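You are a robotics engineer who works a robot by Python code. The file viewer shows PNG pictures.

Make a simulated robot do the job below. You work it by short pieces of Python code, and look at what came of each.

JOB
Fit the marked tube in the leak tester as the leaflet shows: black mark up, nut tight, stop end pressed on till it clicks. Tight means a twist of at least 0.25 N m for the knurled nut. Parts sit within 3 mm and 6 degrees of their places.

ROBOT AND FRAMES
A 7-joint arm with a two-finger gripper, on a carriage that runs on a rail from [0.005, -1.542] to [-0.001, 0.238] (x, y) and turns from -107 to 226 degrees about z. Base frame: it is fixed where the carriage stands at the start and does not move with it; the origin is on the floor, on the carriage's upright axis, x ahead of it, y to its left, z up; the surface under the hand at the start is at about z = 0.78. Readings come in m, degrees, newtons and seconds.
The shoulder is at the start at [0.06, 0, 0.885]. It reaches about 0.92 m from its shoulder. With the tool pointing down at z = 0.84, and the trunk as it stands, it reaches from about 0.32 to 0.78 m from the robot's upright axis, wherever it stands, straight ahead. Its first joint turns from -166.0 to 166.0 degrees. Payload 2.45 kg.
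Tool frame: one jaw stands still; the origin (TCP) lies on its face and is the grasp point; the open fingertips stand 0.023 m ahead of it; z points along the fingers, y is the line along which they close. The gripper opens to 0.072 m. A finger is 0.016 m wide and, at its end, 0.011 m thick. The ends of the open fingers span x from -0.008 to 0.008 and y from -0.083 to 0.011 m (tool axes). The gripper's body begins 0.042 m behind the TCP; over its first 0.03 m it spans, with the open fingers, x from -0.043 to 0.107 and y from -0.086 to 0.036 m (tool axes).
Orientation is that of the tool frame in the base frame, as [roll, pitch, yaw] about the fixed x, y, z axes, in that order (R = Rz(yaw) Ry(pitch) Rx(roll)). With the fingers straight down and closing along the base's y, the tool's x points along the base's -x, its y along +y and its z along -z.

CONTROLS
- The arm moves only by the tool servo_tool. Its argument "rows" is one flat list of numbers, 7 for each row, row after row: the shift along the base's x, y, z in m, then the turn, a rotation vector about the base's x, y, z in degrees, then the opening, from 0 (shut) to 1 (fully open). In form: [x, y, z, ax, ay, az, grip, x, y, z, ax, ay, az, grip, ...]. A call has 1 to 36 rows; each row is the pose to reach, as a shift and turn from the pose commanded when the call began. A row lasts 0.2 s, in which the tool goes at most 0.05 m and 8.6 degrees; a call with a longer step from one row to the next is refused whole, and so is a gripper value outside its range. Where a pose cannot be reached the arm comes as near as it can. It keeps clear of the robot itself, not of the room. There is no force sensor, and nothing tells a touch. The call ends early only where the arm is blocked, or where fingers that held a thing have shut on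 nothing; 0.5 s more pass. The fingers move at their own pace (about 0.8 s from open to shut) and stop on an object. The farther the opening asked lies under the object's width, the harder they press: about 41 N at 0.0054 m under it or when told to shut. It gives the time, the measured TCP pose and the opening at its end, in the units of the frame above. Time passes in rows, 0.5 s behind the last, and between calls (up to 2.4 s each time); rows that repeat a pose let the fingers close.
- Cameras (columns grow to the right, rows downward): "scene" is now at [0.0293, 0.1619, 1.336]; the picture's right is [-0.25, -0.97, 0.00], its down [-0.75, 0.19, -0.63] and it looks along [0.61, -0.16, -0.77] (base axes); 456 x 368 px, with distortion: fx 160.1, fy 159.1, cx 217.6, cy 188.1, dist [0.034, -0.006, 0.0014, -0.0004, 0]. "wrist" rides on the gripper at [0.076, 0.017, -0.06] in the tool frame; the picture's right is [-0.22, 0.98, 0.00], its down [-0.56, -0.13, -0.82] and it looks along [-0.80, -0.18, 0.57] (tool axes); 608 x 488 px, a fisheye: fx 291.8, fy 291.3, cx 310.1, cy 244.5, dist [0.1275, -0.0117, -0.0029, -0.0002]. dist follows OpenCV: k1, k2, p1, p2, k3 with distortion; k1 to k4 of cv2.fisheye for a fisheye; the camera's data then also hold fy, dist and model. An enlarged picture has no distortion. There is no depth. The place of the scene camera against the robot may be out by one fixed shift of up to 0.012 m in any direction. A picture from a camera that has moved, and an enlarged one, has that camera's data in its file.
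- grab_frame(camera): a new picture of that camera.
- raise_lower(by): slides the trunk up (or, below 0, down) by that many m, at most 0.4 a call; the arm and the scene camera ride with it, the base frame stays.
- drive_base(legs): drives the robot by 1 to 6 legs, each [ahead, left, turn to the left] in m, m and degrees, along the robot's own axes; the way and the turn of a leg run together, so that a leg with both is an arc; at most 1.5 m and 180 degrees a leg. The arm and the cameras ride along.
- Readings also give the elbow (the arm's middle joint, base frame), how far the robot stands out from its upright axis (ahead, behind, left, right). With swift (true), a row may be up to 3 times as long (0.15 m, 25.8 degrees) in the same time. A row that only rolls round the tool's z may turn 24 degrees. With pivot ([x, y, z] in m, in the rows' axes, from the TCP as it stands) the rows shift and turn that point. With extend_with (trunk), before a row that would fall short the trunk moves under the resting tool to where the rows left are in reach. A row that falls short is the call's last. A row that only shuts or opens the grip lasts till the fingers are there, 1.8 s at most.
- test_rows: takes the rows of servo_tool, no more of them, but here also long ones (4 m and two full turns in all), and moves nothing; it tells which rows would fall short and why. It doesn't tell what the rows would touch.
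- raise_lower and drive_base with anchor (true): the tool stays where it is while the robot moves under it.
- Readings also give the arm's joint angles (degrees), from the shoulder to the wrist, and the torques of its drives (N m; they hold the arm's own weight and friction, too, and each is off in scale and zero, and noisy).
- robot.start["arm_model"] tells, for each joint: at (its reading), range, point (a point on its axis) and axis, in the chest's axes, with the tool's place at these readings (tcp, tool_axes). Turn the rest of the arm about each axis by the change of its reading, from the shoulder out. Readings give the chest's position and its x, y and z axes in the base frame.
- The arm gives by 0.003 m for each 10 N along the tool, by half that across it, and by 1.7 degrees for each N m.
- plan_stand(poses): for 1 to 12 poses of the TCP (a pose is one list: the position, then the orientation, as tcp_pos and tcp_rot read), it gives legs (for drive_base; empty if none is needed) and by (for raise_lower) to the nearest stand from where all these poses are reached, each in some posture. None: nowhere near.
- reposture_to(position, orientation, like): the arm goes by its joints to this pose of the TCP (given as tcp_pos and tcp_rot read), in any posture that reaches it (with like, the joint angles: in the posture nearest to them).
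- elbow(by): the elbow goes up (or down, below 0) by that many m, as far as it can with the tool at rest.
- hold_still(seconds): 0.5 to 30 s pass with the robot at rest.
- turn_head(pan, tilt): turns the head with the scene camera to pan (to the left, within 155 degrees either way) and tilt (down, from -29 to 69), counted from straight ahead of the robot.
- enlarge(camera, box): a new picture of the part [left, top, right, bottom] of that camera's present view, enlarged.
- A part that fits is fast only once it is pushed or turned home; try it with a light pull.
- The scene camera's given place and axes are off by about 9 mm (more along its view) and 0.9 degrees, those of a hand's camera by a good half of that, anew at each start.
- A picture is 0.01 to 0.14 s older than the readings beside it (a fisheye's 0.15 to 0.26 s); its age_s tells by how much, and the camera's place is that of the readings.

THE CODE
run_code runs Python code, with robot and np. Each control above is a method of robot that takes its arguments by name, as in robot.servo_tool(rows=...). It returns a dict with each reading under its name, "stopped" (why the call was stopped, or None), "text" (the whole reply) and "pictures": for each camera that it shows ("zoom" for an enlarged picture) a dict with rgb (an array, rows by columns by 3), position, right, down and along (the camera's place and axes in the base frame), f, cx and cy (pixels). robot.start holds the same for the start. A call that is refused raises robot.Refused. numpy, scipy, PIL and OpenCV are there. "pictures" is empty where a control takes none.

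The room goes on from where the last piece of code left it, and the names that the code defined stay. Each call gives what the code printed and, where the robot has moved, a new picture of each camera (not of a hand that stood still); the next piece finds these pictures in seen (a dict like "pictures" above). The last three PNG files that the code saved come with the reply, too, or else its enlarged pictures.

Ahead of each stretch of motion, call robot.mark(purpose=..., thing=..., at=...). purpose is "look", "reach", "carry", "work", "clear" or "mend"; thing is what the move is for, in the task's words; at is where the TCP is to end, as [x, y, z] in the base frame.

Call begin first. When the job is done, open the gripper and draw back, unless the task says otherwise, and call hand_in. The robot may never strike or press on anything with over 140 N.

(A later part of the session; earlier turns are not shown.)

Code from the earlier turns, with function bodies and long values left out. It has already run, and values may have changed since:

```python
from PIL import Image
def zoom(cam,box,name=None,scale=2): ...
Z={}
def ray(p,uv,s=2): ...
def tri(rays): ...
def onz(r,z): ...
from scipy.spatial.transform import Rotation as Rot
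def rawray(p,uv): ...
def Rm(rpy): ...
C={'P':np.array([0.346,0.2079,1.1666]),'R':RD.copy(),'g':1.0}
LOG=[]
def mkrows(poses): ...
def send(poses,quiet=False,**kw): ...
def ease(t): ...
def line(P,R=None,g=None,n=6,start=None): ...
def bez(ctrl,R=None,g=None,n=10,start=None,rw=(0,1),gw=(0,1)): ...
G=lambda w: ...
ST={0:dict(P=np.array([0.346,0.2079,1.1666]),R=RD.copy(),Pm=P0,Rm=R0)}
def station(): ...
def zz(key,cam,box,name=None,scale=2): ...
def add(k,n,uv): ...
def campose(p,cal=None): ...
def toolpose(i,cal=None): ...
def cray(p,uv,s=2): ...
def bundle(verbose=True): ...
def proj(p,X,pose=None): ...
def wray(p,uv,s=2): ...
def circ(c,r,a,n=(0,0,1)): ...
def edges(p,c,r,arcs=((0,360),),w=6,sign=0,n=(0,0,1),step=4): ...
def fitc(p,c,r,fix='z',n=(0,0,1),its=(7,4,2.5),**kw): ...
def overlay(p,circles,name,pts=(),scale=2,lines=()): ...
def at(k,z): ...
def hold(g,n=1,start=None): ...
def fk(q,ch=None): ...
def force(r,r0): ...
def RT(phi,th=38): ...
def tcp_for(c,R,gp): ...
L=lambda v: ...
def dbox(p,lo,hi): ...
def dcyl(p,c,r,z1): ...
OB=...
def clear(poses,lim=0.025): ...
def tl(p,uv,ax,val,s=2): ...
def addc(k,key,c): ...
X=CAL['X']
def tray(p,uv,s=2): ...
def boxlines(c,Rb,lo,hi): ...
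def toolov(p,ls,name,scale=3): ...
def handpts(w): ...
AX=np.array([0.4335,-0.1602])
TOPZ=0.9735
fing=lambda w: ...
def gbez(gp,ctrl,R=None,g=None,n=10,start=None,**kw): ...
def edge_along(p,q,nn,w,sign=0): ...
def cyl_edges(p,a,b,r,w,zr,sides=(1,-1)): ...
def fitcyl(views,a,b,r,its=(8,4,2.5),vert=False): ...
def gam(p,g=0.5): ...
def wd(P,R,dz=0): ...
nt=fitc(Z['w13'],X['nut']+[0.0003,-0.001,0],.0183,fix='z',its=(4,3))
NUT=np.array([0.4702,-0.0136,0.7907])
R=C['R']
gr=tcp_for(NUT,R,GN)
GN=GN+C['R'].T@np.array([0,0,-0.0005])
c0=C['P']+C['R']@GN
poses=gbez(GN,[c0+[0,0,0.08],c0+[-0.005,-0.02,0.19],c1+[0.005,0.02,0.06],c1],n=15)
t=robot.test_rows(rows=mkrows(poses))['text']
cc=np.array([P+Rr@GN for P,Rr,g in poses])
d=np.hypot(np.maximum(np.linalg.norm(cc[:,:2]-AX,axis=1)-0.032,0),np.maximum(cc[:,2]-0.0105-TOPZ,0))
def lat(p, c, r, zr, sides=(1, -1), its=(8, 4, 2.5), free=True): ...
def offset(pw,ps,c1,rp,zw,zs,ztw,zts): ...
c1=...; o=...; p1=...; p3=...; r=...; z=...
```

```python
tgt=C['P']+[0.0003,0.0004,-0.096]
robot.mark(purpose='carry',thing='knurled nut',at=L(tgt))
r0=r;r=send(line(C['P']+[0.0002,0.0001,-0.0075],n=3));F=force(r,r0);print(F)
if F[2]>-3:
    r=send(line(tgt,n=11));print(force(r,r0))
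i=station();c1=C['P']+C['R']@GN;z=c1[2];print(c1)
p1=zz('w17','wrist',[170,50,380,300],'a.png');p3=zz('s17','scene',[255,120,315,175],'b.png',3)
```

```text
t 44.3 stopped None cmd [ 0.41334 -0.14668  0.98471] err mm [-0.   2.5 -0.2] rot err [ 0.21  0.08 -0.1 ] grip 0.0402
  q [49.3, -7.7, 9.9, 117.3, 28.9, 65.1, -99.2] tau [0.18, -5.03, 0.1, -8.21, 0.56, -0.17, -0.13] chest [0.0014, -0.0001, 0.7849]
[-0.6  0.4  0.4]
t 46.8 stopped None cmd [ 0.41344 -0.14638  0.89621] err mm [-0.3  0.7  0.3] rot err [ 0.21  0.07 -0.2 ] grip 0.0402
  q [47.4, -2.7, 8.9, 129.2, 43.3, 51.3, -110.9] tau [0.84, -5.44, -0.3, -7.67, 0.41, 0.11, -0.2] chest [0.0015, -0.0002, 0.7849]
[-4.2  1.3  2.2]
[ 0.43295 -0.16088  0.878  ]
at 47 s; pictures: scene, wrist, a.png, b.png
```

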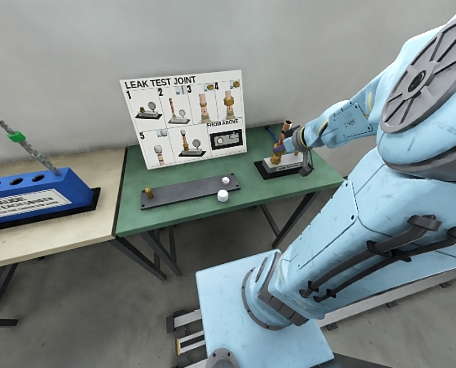

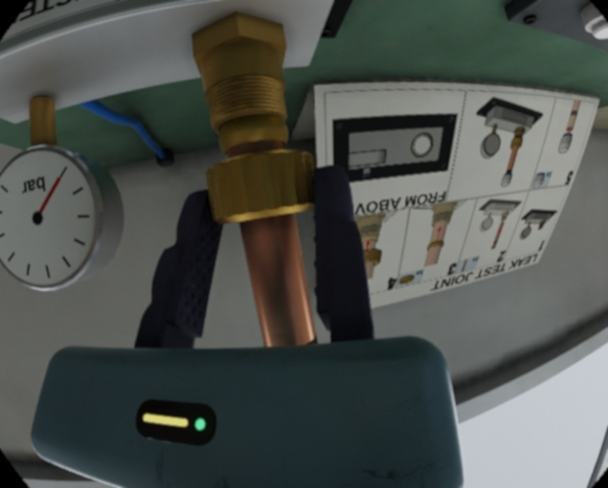

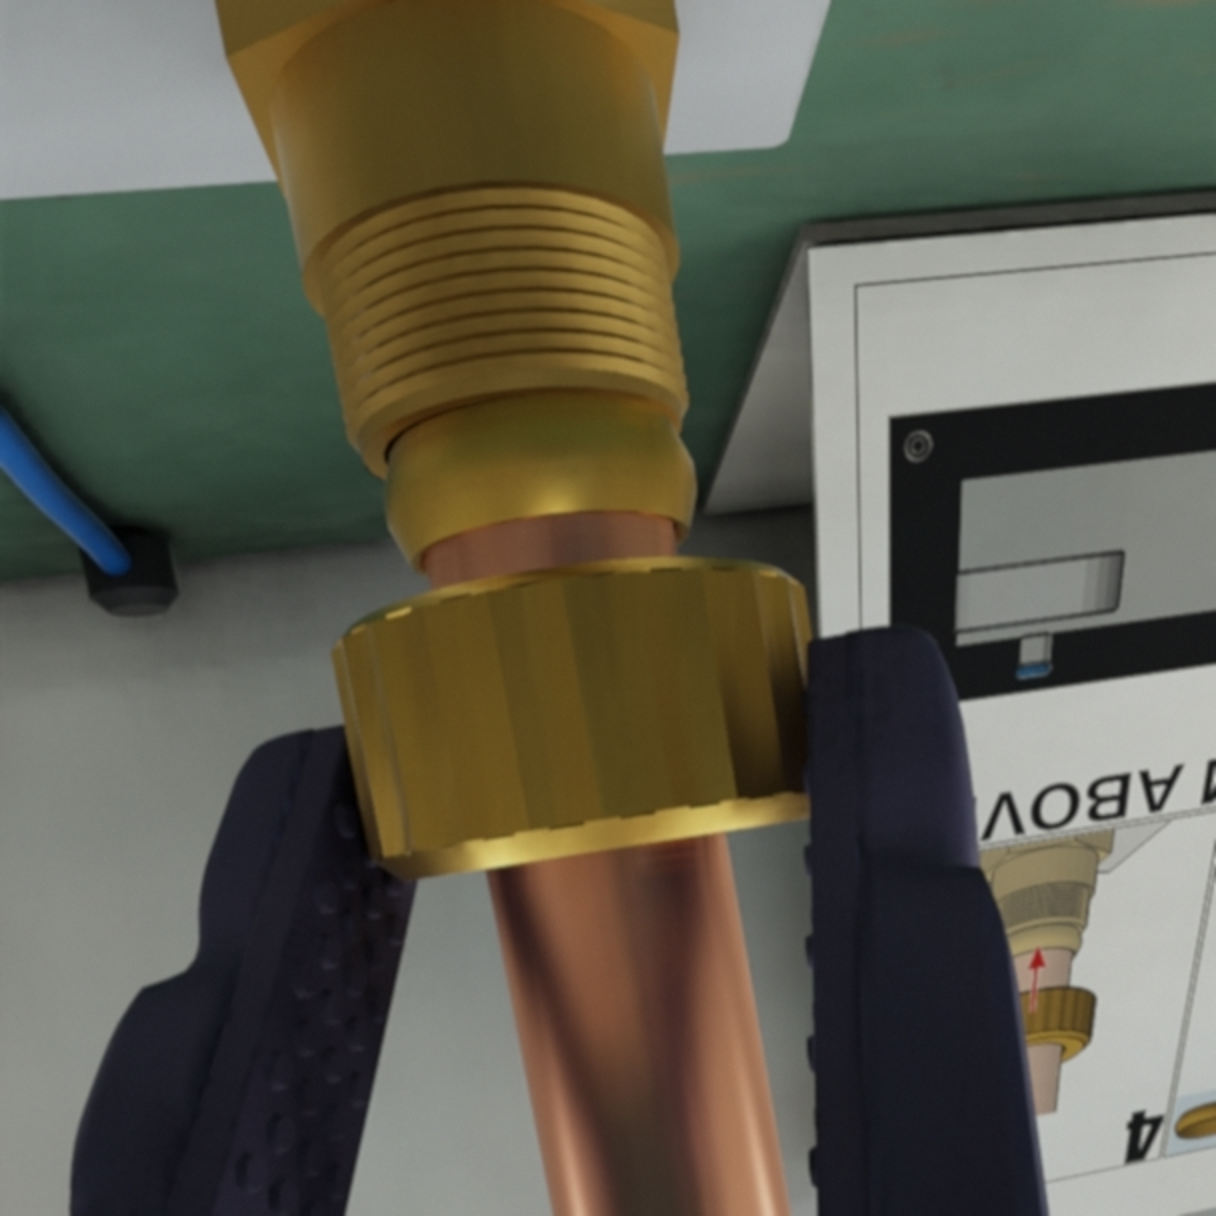

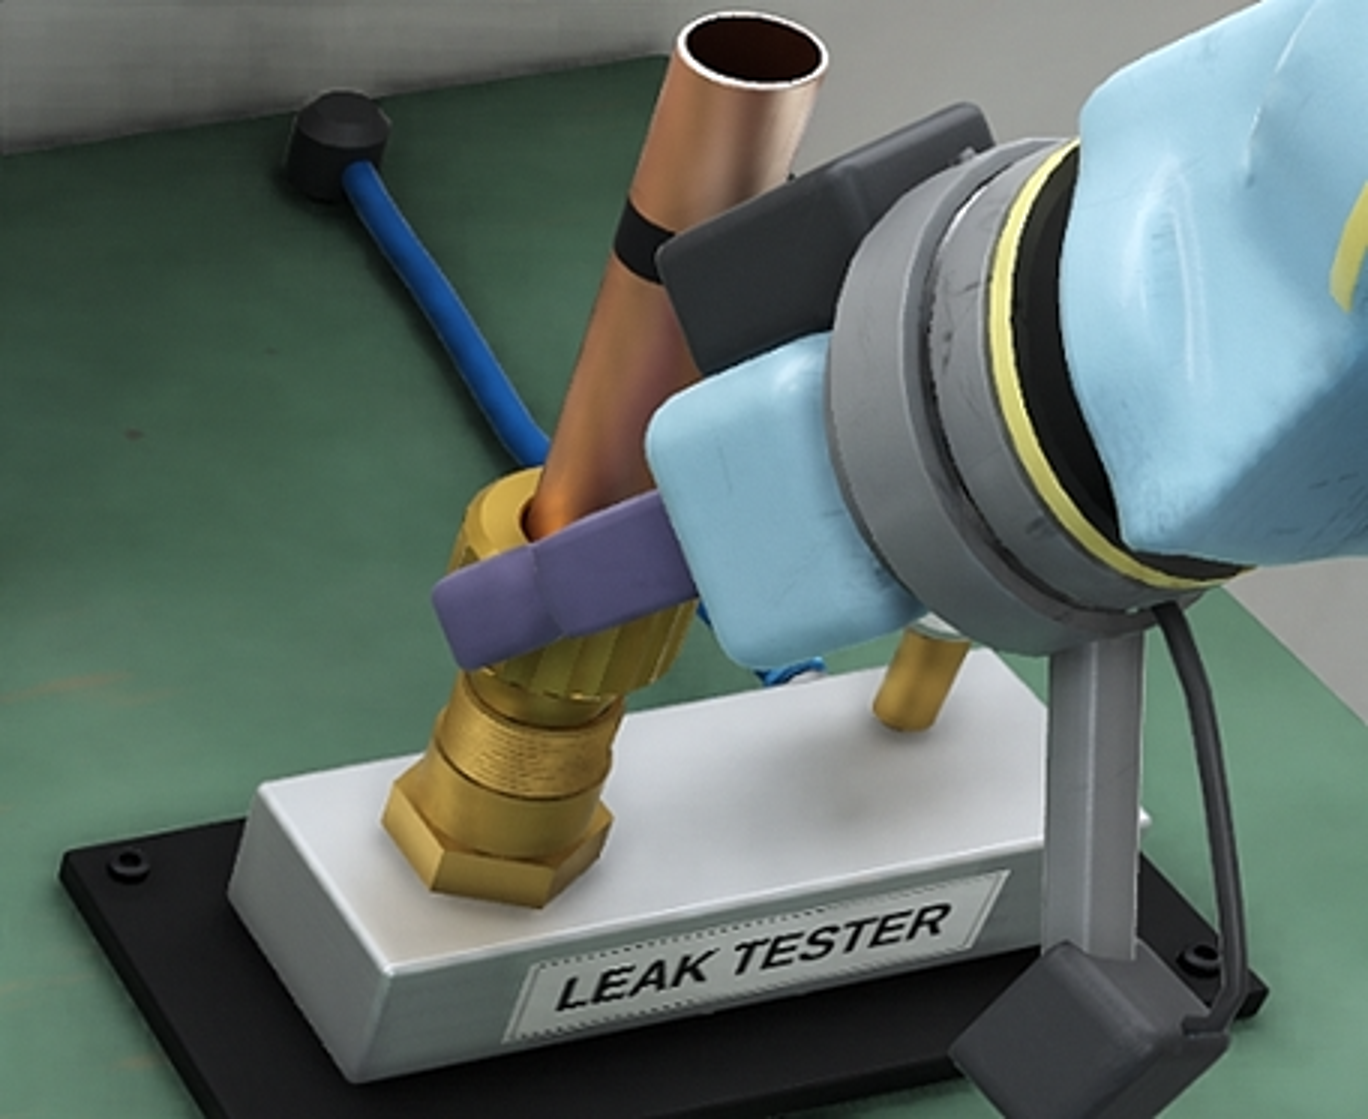

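```python
a=lat(p1,c1,.0155,(0.830,0.839));b=lat(p3,c1,.0155,(0.834,0.840),its=(4,3,2));c=lat(p1,c1,.0205,(z-.009,z-.005));d=lat(p3,c1,.0207,((z+.001,z+.007),(z-.008,z-.001)),its=(5,3,2))
PT=np.linalg.solve([a[0],b[0]],[a[1],b[1]]);N=np.linalg.solve([c[0],d[0]],[c[1],d[1]]);print(PT,N,a[2],b[2],c[2],d[2])
def porth(p,c):  # height of the port's shoulder as the wrist camera sees it
    return fitc(p,[*c,0.8405],.0155,fix='r',its=(6,3),arcs=((130,230),))[:3]
robot.mark(purpose='carry',thing='knurled nut',at=L(C['P']+[0,0,-0.017]))
r0=r;r=send(line(C['P']+[0,np.clip(a[1]-c[1],-.0005,.0005),-0.0145],n=5));F=force(r,r0);print(F)
for k in range(3):
    if F[2]<-3: break
    r=send(line(C['P']+[0,0,-0.0015],n=1));F=force(r,r0);print(F)
i=station();c1=C['P']+C['R']@GN;z=c1[2];print(c1)
p1=zz('w18','wrist',[170,70,370,270]);p3=zz('s18','scene',[255,120,315,175],'b.png',3)
overlay(gam(p1,.7),[([*PT,0.8405],.0155),(c1+[0,0,.0101],.0183)],'a.png')
```

```text
[ 0.43576 -0.16246] [ 0.43542 -0.16041] 0.015688497335911752 0.015692487493669287 0.021013427761249464 0.020588469729975058
t 48.3 stopped None cmd [ 0.41344 -0.14688  0.88171] err mm [ 0.7  0.3 -0.3] rot err [ 0.17 -0.04 -0.36] grip 0.0404
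  q [47.1, -1.4, 8.8, 130.8, 46.4, 49.1, -113.9] tau [-0.82, -6.06, 2.24, -6.19, 0.06, 1.01, -0.43] chest [0.0016, -0.0003, 0.7849]
[-2.4  6.3 -0.7]
t 48.6 stopped None cmd [ 0.41344 -0.14688  0.88021] err mm [0.7 0.2 1.2] rot err [ 0.24 -0.02 -0.2 ] grip 0.0403
  q [47.2, -1.3, 8.7, 130.7, 46.5, 49.2, -114.1] tau [0.42, -4.71, 0.02, -4.53, -0.04, 0.1, -0.26] chest [0.0015, -0.0001, 0.785]
[-1.8  1.7 -5.1]
[ 0.43295 -0.16138  0.862  ]
at 49 s; pictures: scene, wrist, b.png, a.png
```

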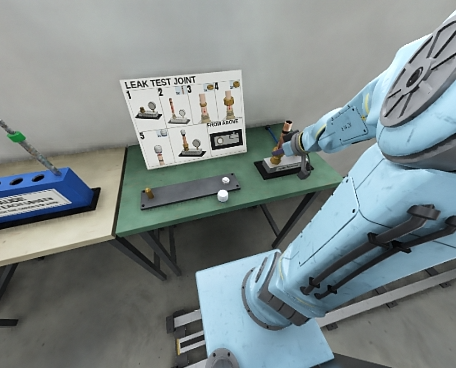

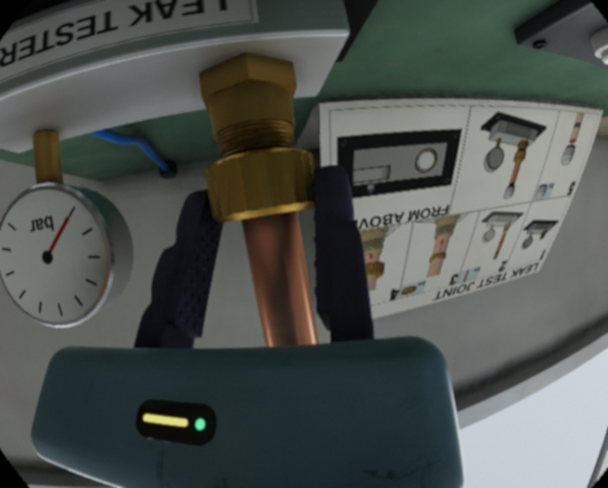

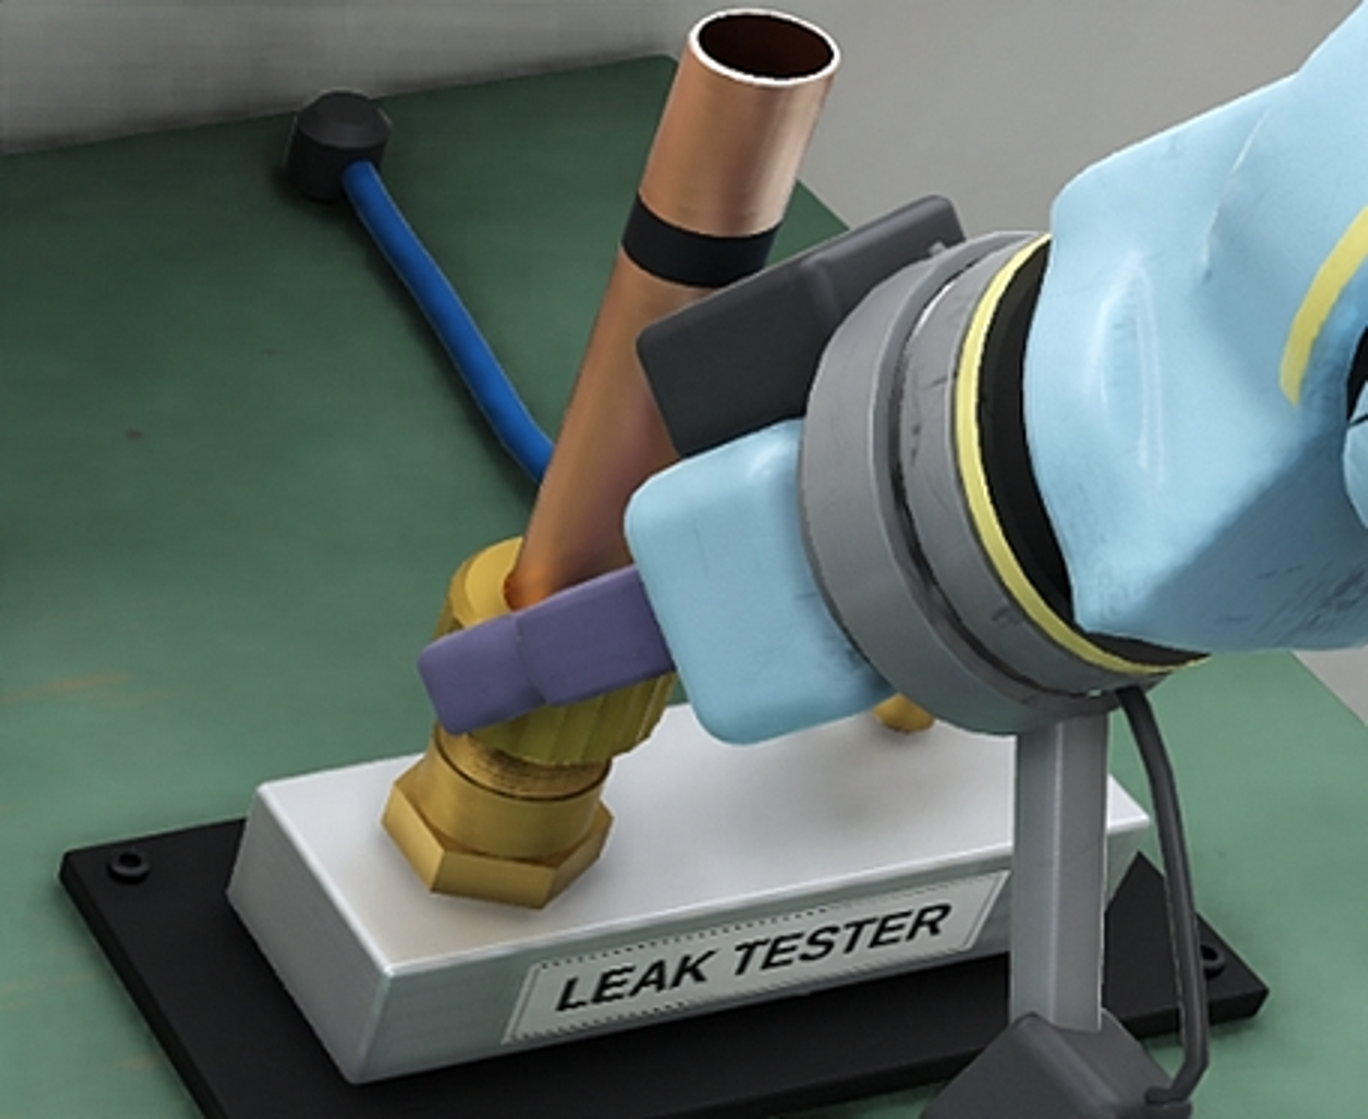

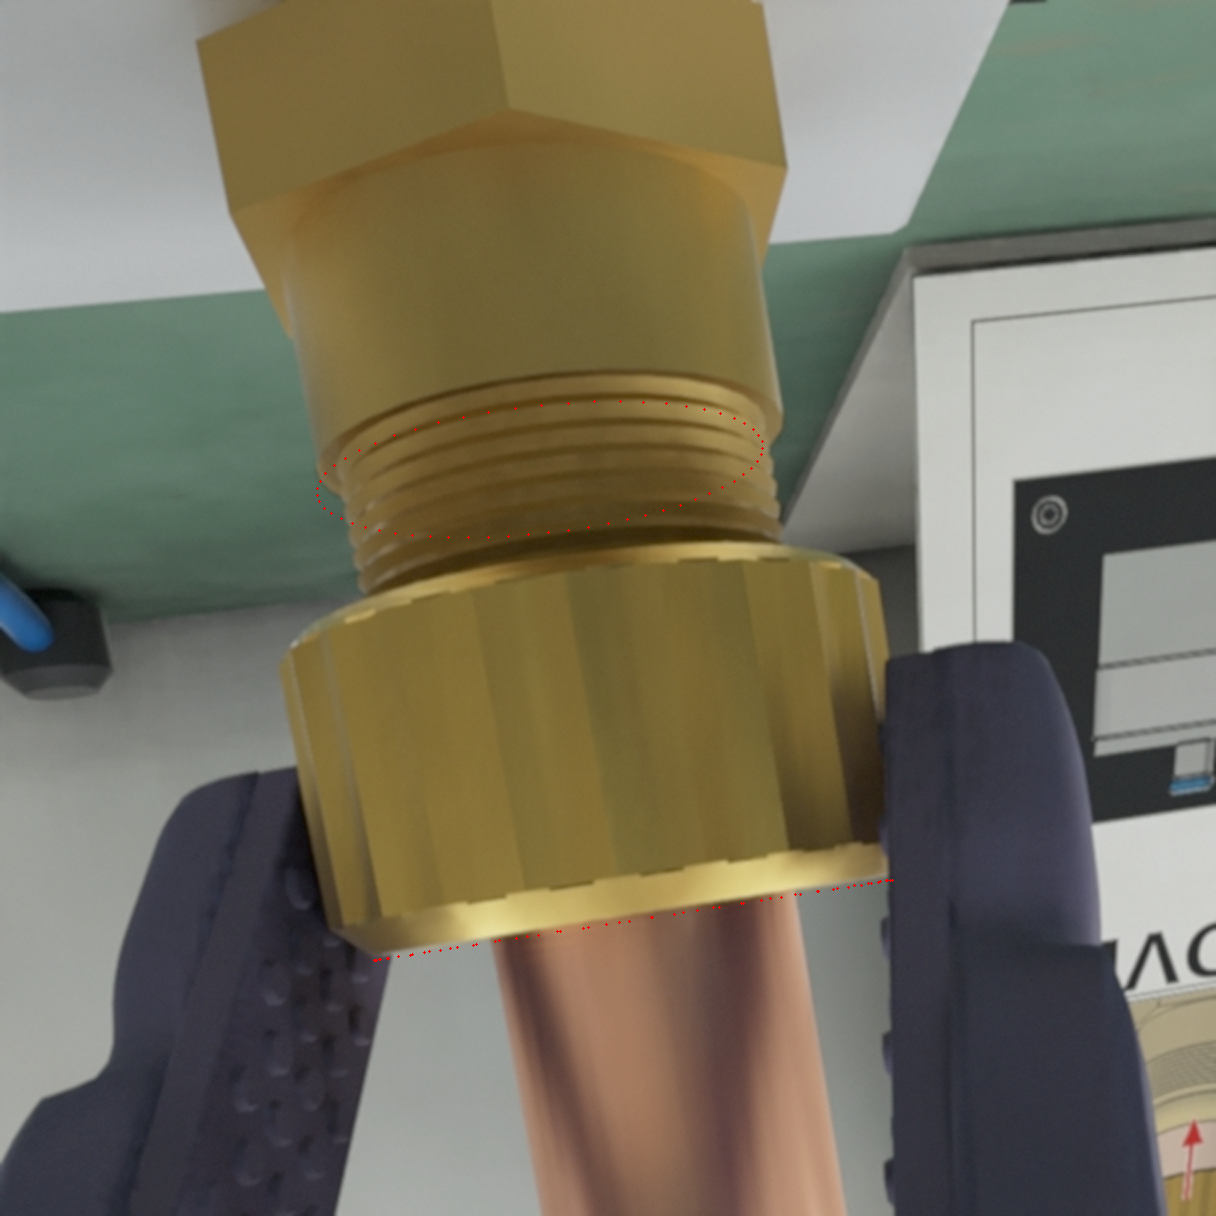

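```python
for key,zr in (('w16',(0.925,0.958)),('w17',(0.89,0.91))):
    s=ST[Z[key]['st']];cc=s['P']+s['R']@GN
    a2,b2,e,_=fitcyl([(Z[key],zr)],[*cc[:2],0.85],[*cc[:2],0.97],0.01097,vert=True);print(key,a2[:2]-cc[:2],e)
p1=zz('w18b','wrist',[200,190,350,340]);a2,b2,e,_=fitcyl([(p1,(0.875,0.905))],[*c1[:2],0.85],[*c1[:2],0.97],0.01097,vert=True);print(a2[:2]-c1[:2],e)
pl=zz('s18l','scene',[215,65,260,105]);Image.fromarray(pl['rgb']).resize((912,746)).save('a.png')
def trap(n,k=3):
    v=np.minimum(np.minimum(np.arange(1,n+1),np.arange(n,0,-1))/k,1);return np.cumsum(v)/v.sum()
def turn(deg,ax,dz=0,g=None,start=None,n=None):
    P,R,g0=start or (C['P'],C['R'],C['g']);ax=np.r_[ax[:2],0];n=n or int(np.ceil(abs(deg)/8.4))+2
    out=[]
    for s in trap(n):
        Q=Rot.from_euler('z',deg*s,degrees=True).as_matrix();out.append((ax+Q@(P-ax)+[0,0,dz*s],Q@R,g0 if g is None else g))
    return out
poses=turn(-150,c1);clear(poses,0.05);print(robot.test_rows(rows=mkrows(poses))['text'])
```

```text
w16 [0.00131 0.00005] [(-0.0, 0.12)]
w17 [ 0.00152 -0.00035] [(-0.001, 0.067)]
[0.00125 0.00058] [(-0.002, 0.016)]
{('fix', 'tube'): (0.008, 5), ('fix', 'block'): (0.0394, 19), ('fix', 'port'): (0.0056, 6), ('mov', 'tube'): (0.0086, 19), ('mov', 'block'): (0.0394, 19), ('mov', 'gauge'): (0.028, 0), ('mov', 'port'): (0.0059, 19), ('body', 'tube'): (0.0162, 15), ('body', 'gauge'): (0.0225, 0), ('ring', 'tube'): (0.0184, 14), ('box', 'tube'): (0.0021, 13), ('fix', 'gauge'): (0.0372, 19), ('cam', 'leaf'): (0.0152, 19), ('ring', 'leaf'): (0.0319, 19)}
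every row is in reach
at 49 s; pictures: scene, wrist, a.png
```

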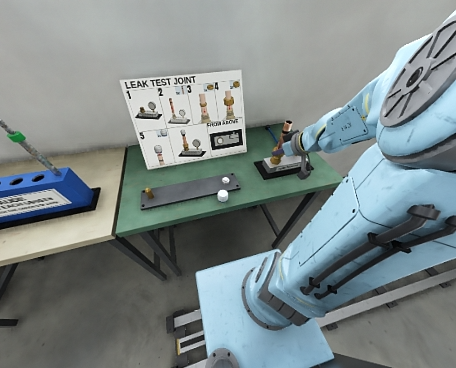

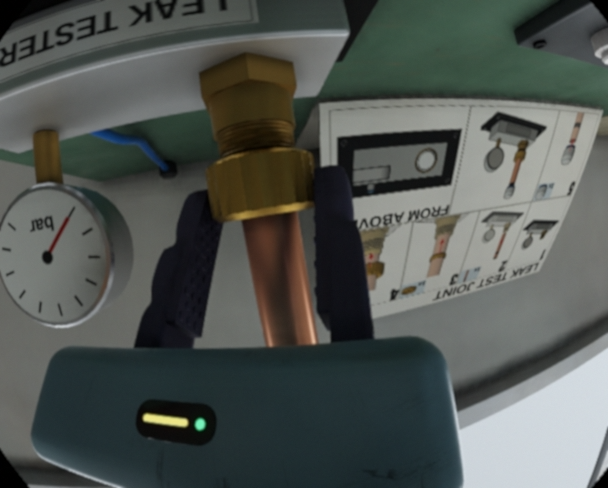

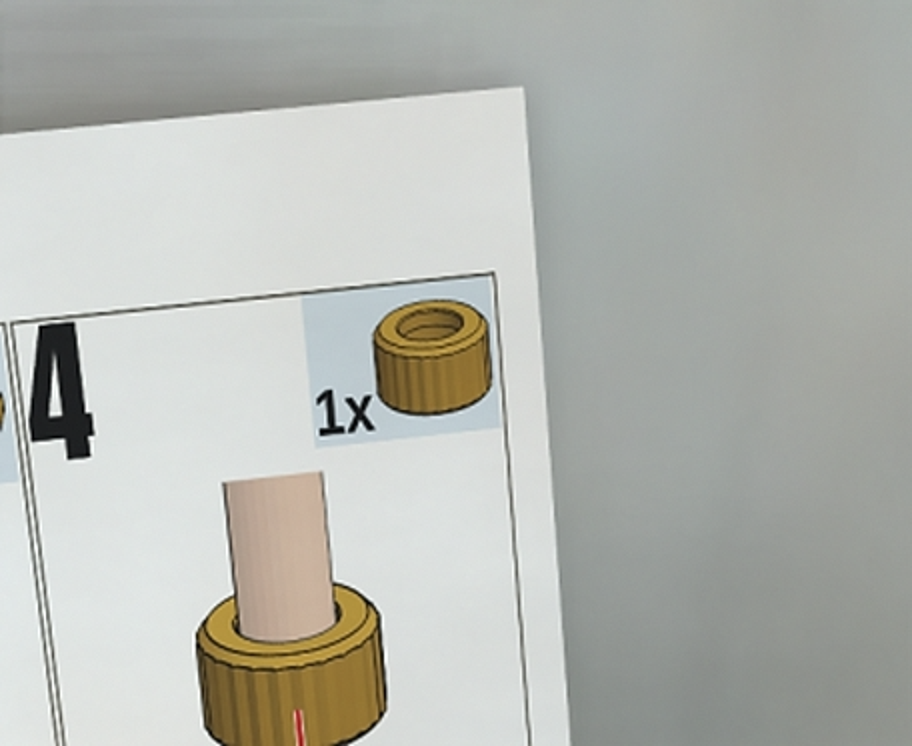

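```python
x,e=tri([wray(pl,(523,87)),wray(Z['w_leaf'],(125,1063))]);print('leaf top',x,e)
lean=np.arctan2(x[0]-0.557,x[2]-0.785);print(np.degrees(lean))
OB['leaf']=lambda p:np.hypot(np.maximum(-(p[:,0]-.556)*np.cos(lean)+(p[:,2]-.785)*np.sin(lean),0),np.maximum(-.1-p[:,1],0))
AXC=c1[:2]+[0.0011,0.0005];print(AXC)
poses=turn(-150,AXC,dz=-0.0003);clear(poses,0.05)
dl=min(OB['leaf'](np.concatenate(list(handpts(.04).values()))@Rr.T+P).min() for P,Rr,g in poses)
if dl>0.012:
    robot.mark(purpose='work',thing='knurled nut',at=L(poses[-1][0]))
    r=send(poses);i=station();c1=C['P']+C['R']@GN
    p1=zz('w19','wrist',[170,70,370,270]);p3=zz('s19','scene',[225,105,325,185],'b.png',3)
    overlay(gam(p1,.7),[([*AXC,0.8385],.0157),(c1+[0,0,.0101],.0183)],'a.png')
```

```text
leaf top [ 0.70476 -0.09684  1.04577] [np.float64(0.00015637073403305078), np.float64(0.00015637073403317134)]
29.537950616833957
[ 0.43405 -0.16088]
{('fix', 'tube'): (0.0084, 0), ('fix', 'block'): (0.0391, 19), ('fix', 'port'): (0.0061, 0), ('mov', 'tube'): (0.0081, 18), ('mov', 'block'): (0.0391, 19), ('mov', 'gauge'): (0.0281, 0), ('mov', 'port'): (0.0058, 19), ('body', 'tube'): (0.0178, 8), ('body', 'gauge'): (0.0226, 0), ('ring', 'tube'): (0.02, 6), ('box', 'tube'): (0.0037, 8), ('fix', 'gauge'): (0.0387, 19), ('cam', 'leaf'): (0.0283, 19)}
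t 53.2 stopped None cmd [ 0.45891 -0.1627   0.87991] err mm [-1.   0.2 -0.3] rot err [0.14 0.17 0.4 ] grip 0.0403
  q [140.4, -65.3, 78.5, 99.6, -3.8, 94.3, 38.9] tau [-1.49, 13.58, -9.44, -4.45, 0.29, 0.38, 0.05] chest [0.0011, -0.0002, 0.7854]
at 53 s; pictures: scene, wrist, b.png, a.png
```

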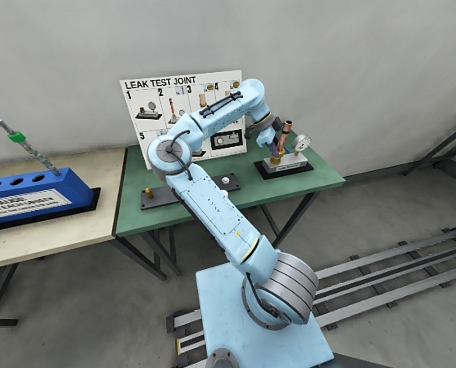

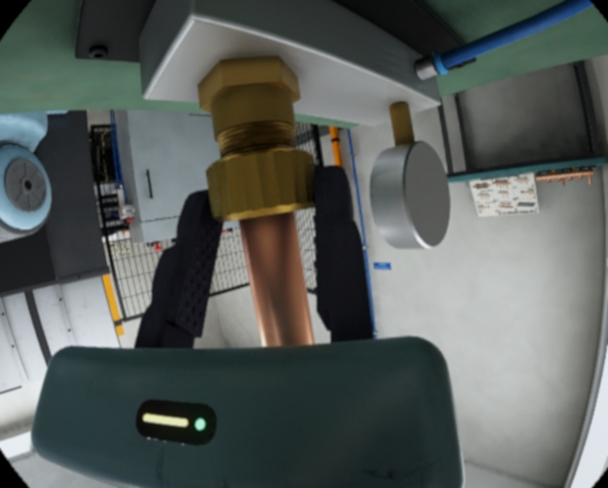

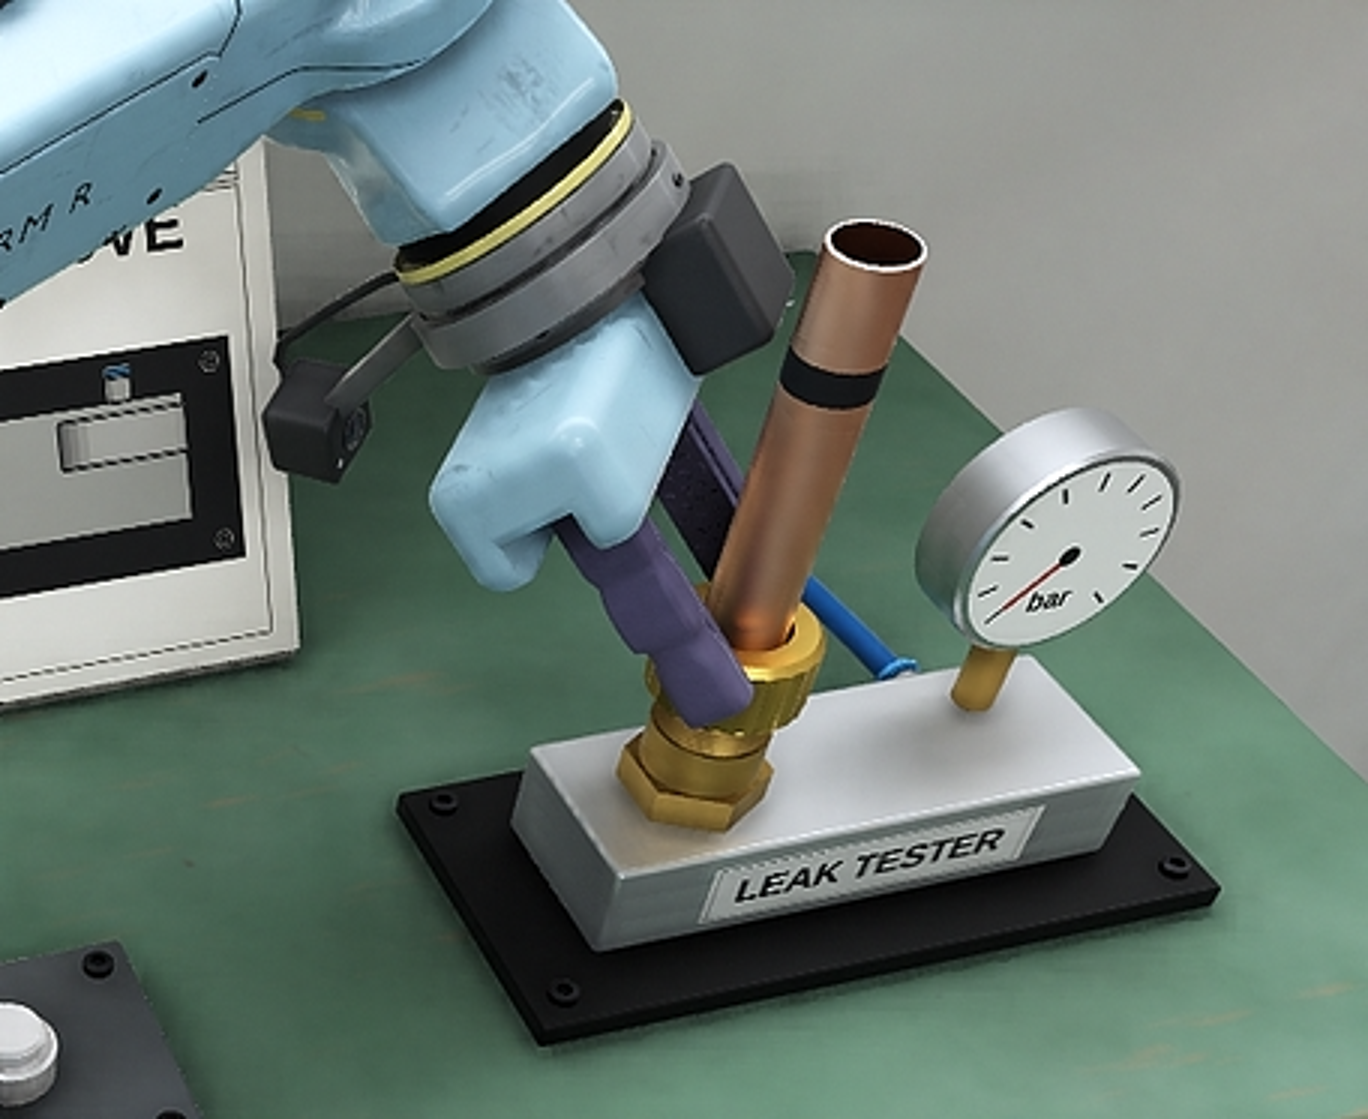

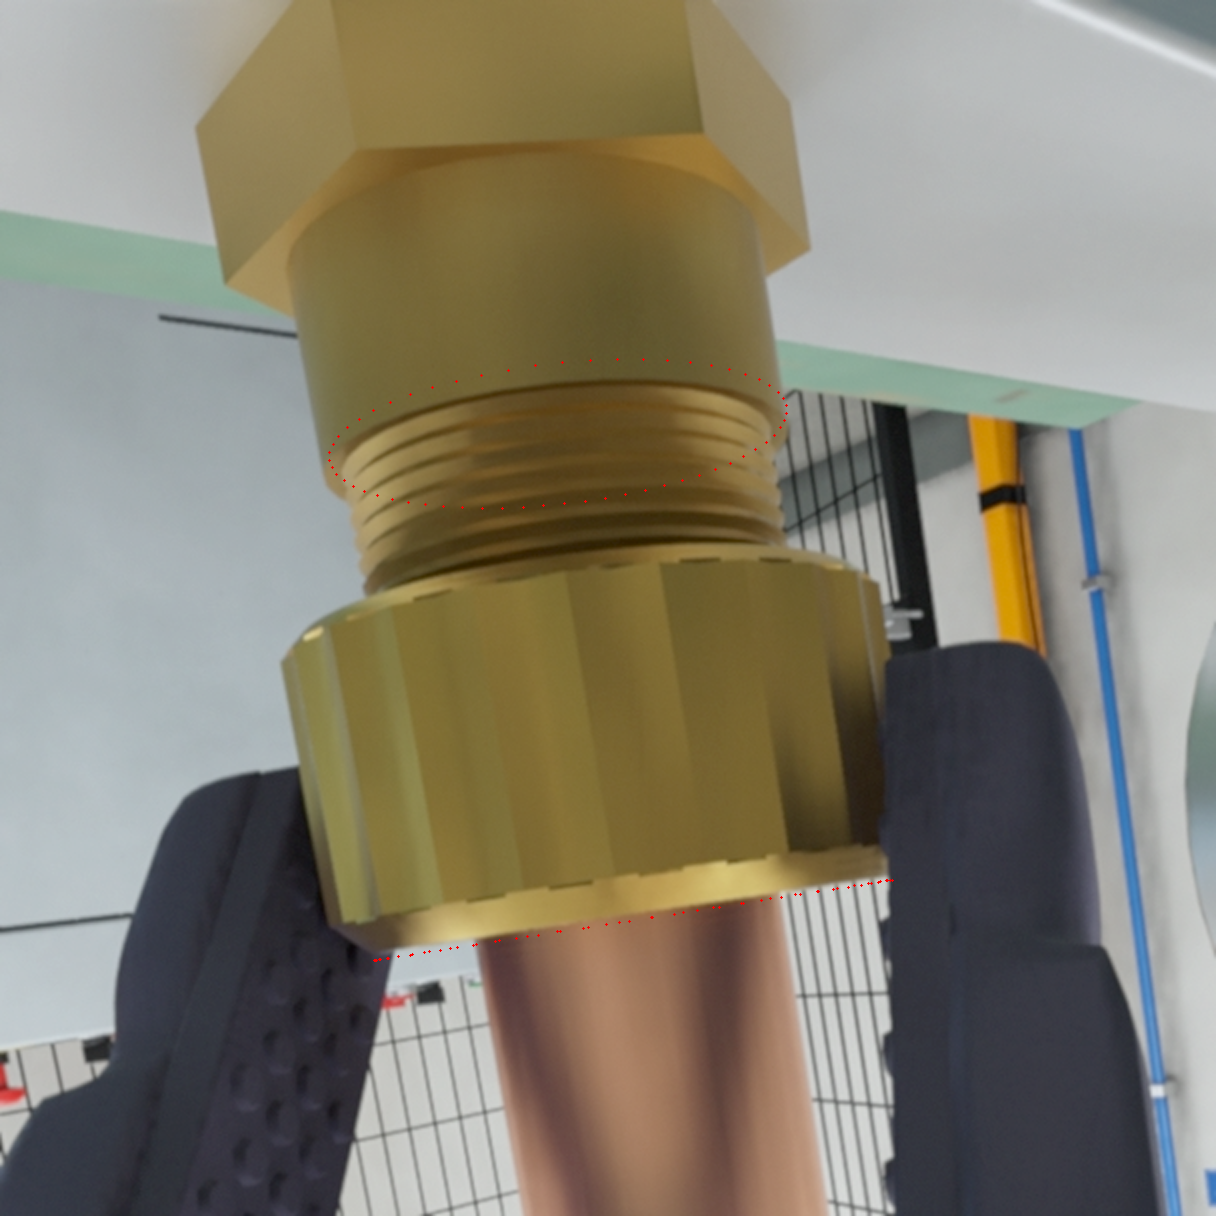

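```python
print(r['text'])
for c_,r_ in LOG[-6:]: print(r_['elbow'],r_['joint angles'])
def gap(p,ax):
    # heights of the port's shoulder and of the nut's top, in one wrist picture
    s=ST[p['st']];Rc,Tc=campose(p);az=np.degrees(np.arctan2(Tc[1]-ax[1],Tc[0]-ax[0]))
    t,o_,ra=lat(p,ax,.0157,(0.831,0.838));c=np.array(ax)+t*(o_-t@ax);c=Tc[:2]+(c-Tc[:2])*0.0157/ra
    z=0.8395
    for w in (14,4):
        E=edges(p,[*c,z],.0157,arcs=((az-35,az+35),),w=w,sign=1,step=2);o,d=wray(p,E,1)
        A=(d[:,:2]**2).sum(1);B=d[:,:2]@(o[:2]-c);Cc=((o[:2]-c)**2).sum()-.0157**2;tt=(-B-np.sqrt(B*B-A*Cc))/A;z=np.nanmedian(o[2]+tt*d[:,2])
    return c,z
for k in ('w12','w17','w18','w19'): print(k,gap(Z[k],AXC))
```

```text
time: 53.2
tcp_pos: [0.4579, -0.1625, 0.8796]
tcp_rot: [-179.7, 42.5, 50.6]
grip_width: 0.0403
joint angles: [140.4, -65.3, 78.5, 99.6, -3.8, 94.3, 38.9]
joint torques: [-1.49, 13.58, -9.44, -4.45, 0.29, 0.38, 0.05]
elbow: [0.3638, 0.2043, 0.963]
joints allow a turn about the tool's z of: [160.0, -260.0]
trunk travel left (down, up): [-0.268, 0.322]
robot x, y, heading: [0.001, -0.0022, -0.1]
stands out: [0.595, 0.228, 0.448, 1.753]
chest position: [0.0011, -0.0002, 0.7854]
chest axes: [[1.0, 0.0001, 0.0004], [-0.0001, 1.0, 0.0003], [-0.0004, -0.0003, 1.0]]
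head pan, tilt: [-14.3, 50.7]
[0.0541, 0.0162, 1.1932] [49.5, -7.7, 9.9, 116.1, 27.9, 66.3, -98.5]
[0.0541, 0.0162, 1.1932] [49.3, -7.7, 9.9, 117.3, 28.9, 65.1, -99.2]
[0.0743, -0.0113, 1.1916] [47.4, -2.7, 8.9, 129.2, 43.3, 51.3, -110.9]
[0.0817, -0.015, 1.1918] [47.1, -1.4, 8.8, 130.8, 46.4, 49.1, -113.9]
[0.0845, -0.0172, 1.1922] [47.2, -1.3, 8.7, 130.7, 46.5, 49.2, -114.1]
[0.3638, 0.2043, 0.963] [140.4, -65.3, 78.5, 99.6, -3.8, 94.3, 38.9]
w12 (array([ 0.4319, -0.1609]), np.float64(0.8396671395362345))
w17 (array([ 0.43317, -0.16259]), np.float64(0.840689430888888))
w18 (array([ 0.43209, -0.16156]), np.float64(0.8399648600786814))
w19 (array([ 0.43521, -0.15975]), np.float64(0.8401156077097789))
at 53 s; pictures: none, as the robot has not moved
```

```python
def wrench(r,r0,at):
    P,Rt,J,_=fk(r['joint angles']);dt=np.array(r['joint torques'])-np.array(r0['joint torques'])
    d=np.array(at)-np.array(C['P']);J=J.copy();J[:3]+=np.cross(J[3:].T,d).T
    w=1/np.array([.4,.4,.3,.25,.07,.07,.05])
    return np.round(np.linalg.lstsq(J.T*w[:,None],dt*w,rcond=None)[0],2)
AXC=np.array([0.4339,-0.1610]);NZ=0.8617
G2=np.array([0.001,-0.0202,0.0195]);TH2=47
def swingback(ph0,ph1,th0,nz,gopen=G(0.048)):
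    n=int(np.ceil(abs(ph1-ph0)/8.4))+2;c=np.r_[AXC,nz];g0=C['R'].T@(c-C['P']);out=[]
    for k,s in enumerate(trap(n)):
        off=0.0035*min(1,(k+1)/1.3,(n-1-k)/1.5);R=RT(ph0+(ph1-ph0)*s,th0+(TH2-th0)*min(1,2*s))
        out.append((tcp_for(c,R,g0+(G2-g0)*s+[0,-off,0]),R,gopen))
    return out
poses=swingback(50,200,42.5,NZ);clear(poses);t=robot.test_rows(rows=mkrows(poses))['text'];print(t)
dg=min(OB['gauge'](np.concatenate(list(handpts(.048).values()))@Rr.T+P).min() for P,Rr,g in poses)
if t.startswith('every') and dg>0.01:
    robot.mark(purpose='work',thing='knurled nut',at=L(poses[-1][0]))
    rg=r;r=send(hold(G(0.048)));print('wrench',wrench(rg,r,[*AXC,NZ]))
    r=send(poses);print(r['elbow']);i=station()
    p1=zz('w20','wrist',[170,70,370,270]);print(gap(p1,AXC))
    overlay(gam(p1,.7),[([*AXC,NZ+.0101],.0183),([*AXC,NZ-.0095],.0205)],'a.png')
```

```text
{('fix', 'tube'): (0.0083, 19), ('fix', 'port'): (0.0046, 19), ('mov', 'tube'): (0.0125, 1), ('mov', 'port'): (0.0095, 1), ('body', 'tube'): (0.0187, 0), ('ring', 'tube'): (0.0217, 0), ('box', 'tube'): (0.006, 0), ('mov', 'gauge'): (0.0191, 19), ('body', 'gauge'): (0.0169, 19)}
every row is in reach
t 53.7 stopped None cmd [ 0.45891 -0.1627   0.87991] err mm [1.9 1.1 0.2] rot err [0.19 0.23 0.13] grip 0.0484
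  q [140.6, -65.4, 78.7, 99.0, -4.1, 95.1, 39.2] tau [1.23, 13.92, -12.23, -3.07, -0.48, -0.62, -0.14] chest [0.0014, -0.0, 0.7852]
wrench [ 6.4   5.11 -2.08 -0.03  0.7  -0.49]
t 60.5 stopped None cmd [ 0.41423 -0.14666  0.87573] err mm [ 1.3  1.7 -1.4] rot err [-0.19 -0.07  0.18] grip 0.0484
  q [-61.5, -32.5, -77.3, 133.3, -7.4, 19.8, -47.8] tau [0.6, 5.72, 5.81, -6.18, 0.08, -0.95, -0.15] chest [0.0014, -0.0, 0.7846]
[-0.0115, -0.2012, 1.1309]
(array([ 0.43202, -0.16174]), np.float64(0.8398135825028161))
at 60 s; pictures: scene, wrist, a.png
```

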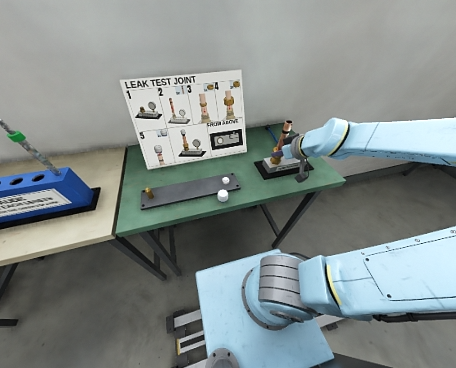

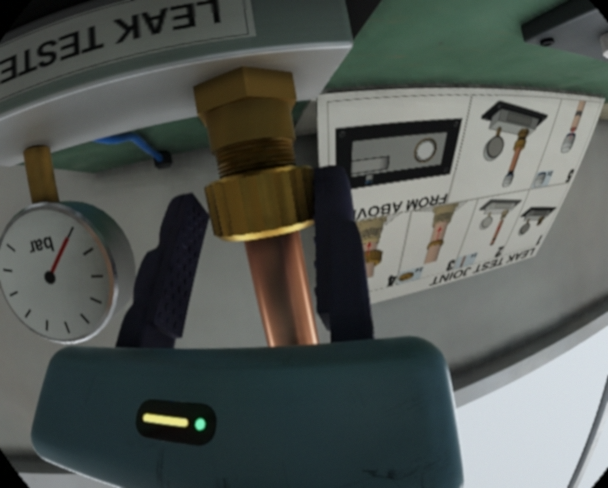

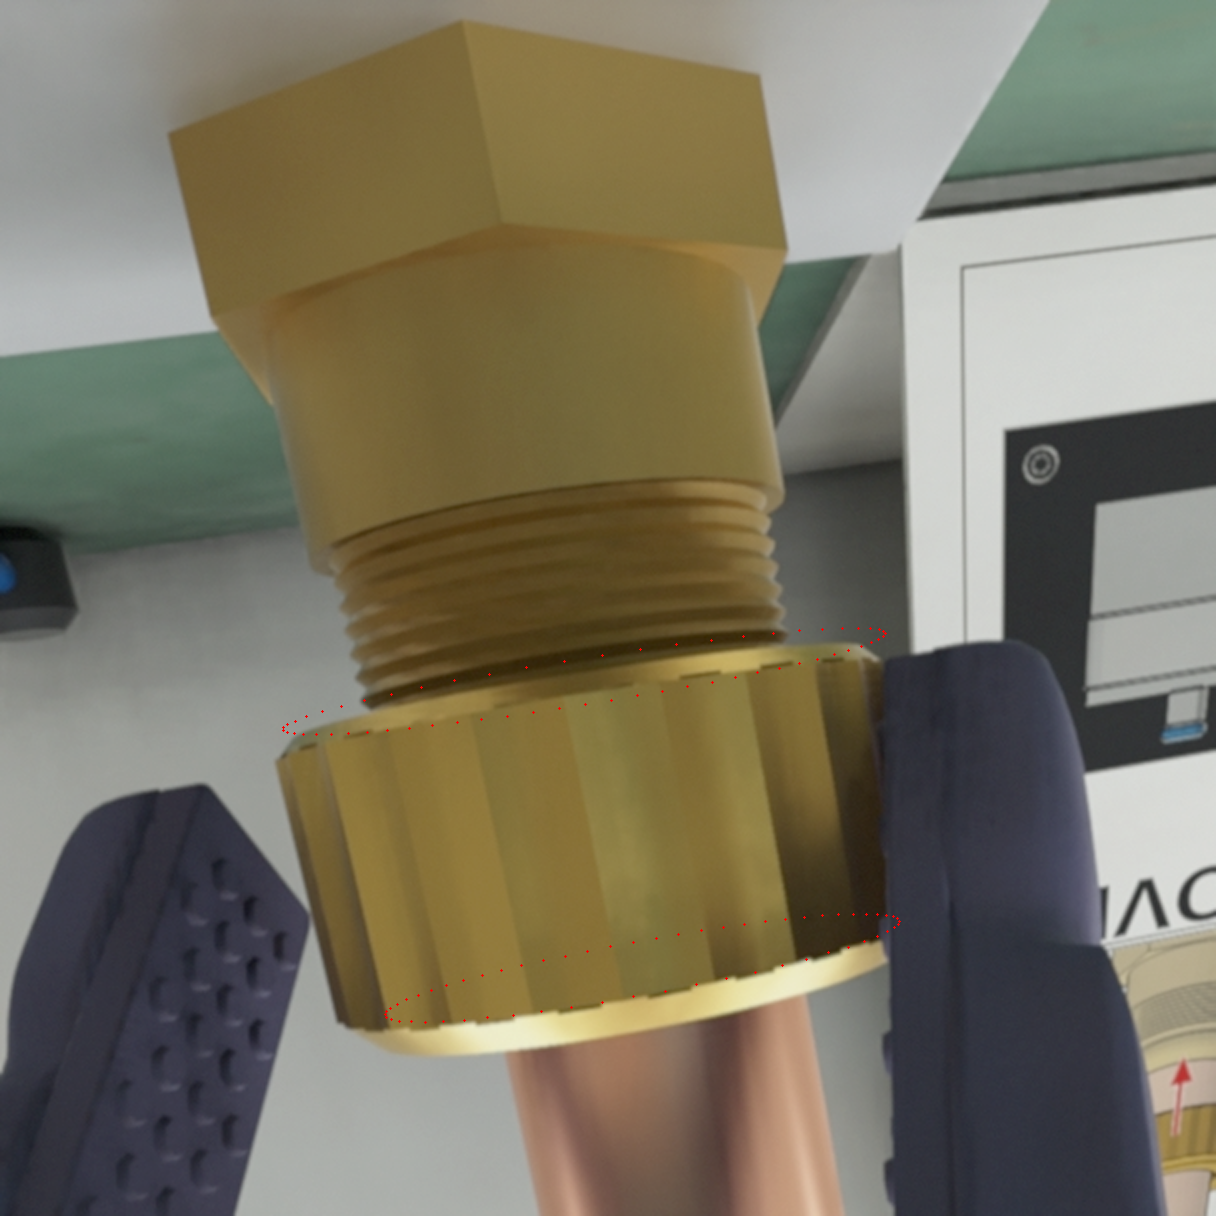

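```python
def zsil(p,uv,r,ax=None):
    ax=AXC if ax is None else ax;o,d=wray(p,uv);D=np.linalg.norm(ax-o[:2]);return o[2]+d[2]*np.sqrt(D*D-r*r)/np.linalg.norm(d[:2])
def znear(p,uv,r,ax=None):
    c=AXC if ax is None else ax;o,d=wray(p,uv);A=d[:2]@d[:2];B=d[:2]@(o[:2]-c);Cc=((o[:2]-c)**2).sum()-r*r;return o[2]+d[2]*(-B-np.sqrt(B*B-A*Cc))/A
for k,sh,nl,nu in (('w18',((316,465),(783,420)),((280,662),(880,583)),(572,886)),('w19',((322,472),(787,432)),((281,665),(880,585)),(572,885)),('w20',((308,562),(785,495)),((277,762),(884,662)),(582,1009))):
    print(k,np.round([zsil(Z[k],u,.016) for u in sh],4),np.round([zsil(Z[k],u,.0208) for u in nl],4),round(znear(Z[k],nu,.0203),4))
print([round(znear(Z[k],u,.016),4) for k,u in (('w18',(580,374)),('w19',(580,385)),('w20',(580,488)))])
p3=zz('s20','scene',[255,120,315,175],'b.png',3)
```

```text
w18 [0.8391 0.8397] [0.8517 0.8517] 0.8696
w19 [0.8392 0.8401] [0.8516 0.8515] 0.8692
w20 [0.842  0.8422] [0.8542 0.8541] 0.8718
[np.float64(0.8397), np.float64(0.8399), np.float64(0.8424)]
at 60 s; pictures: b.png
```

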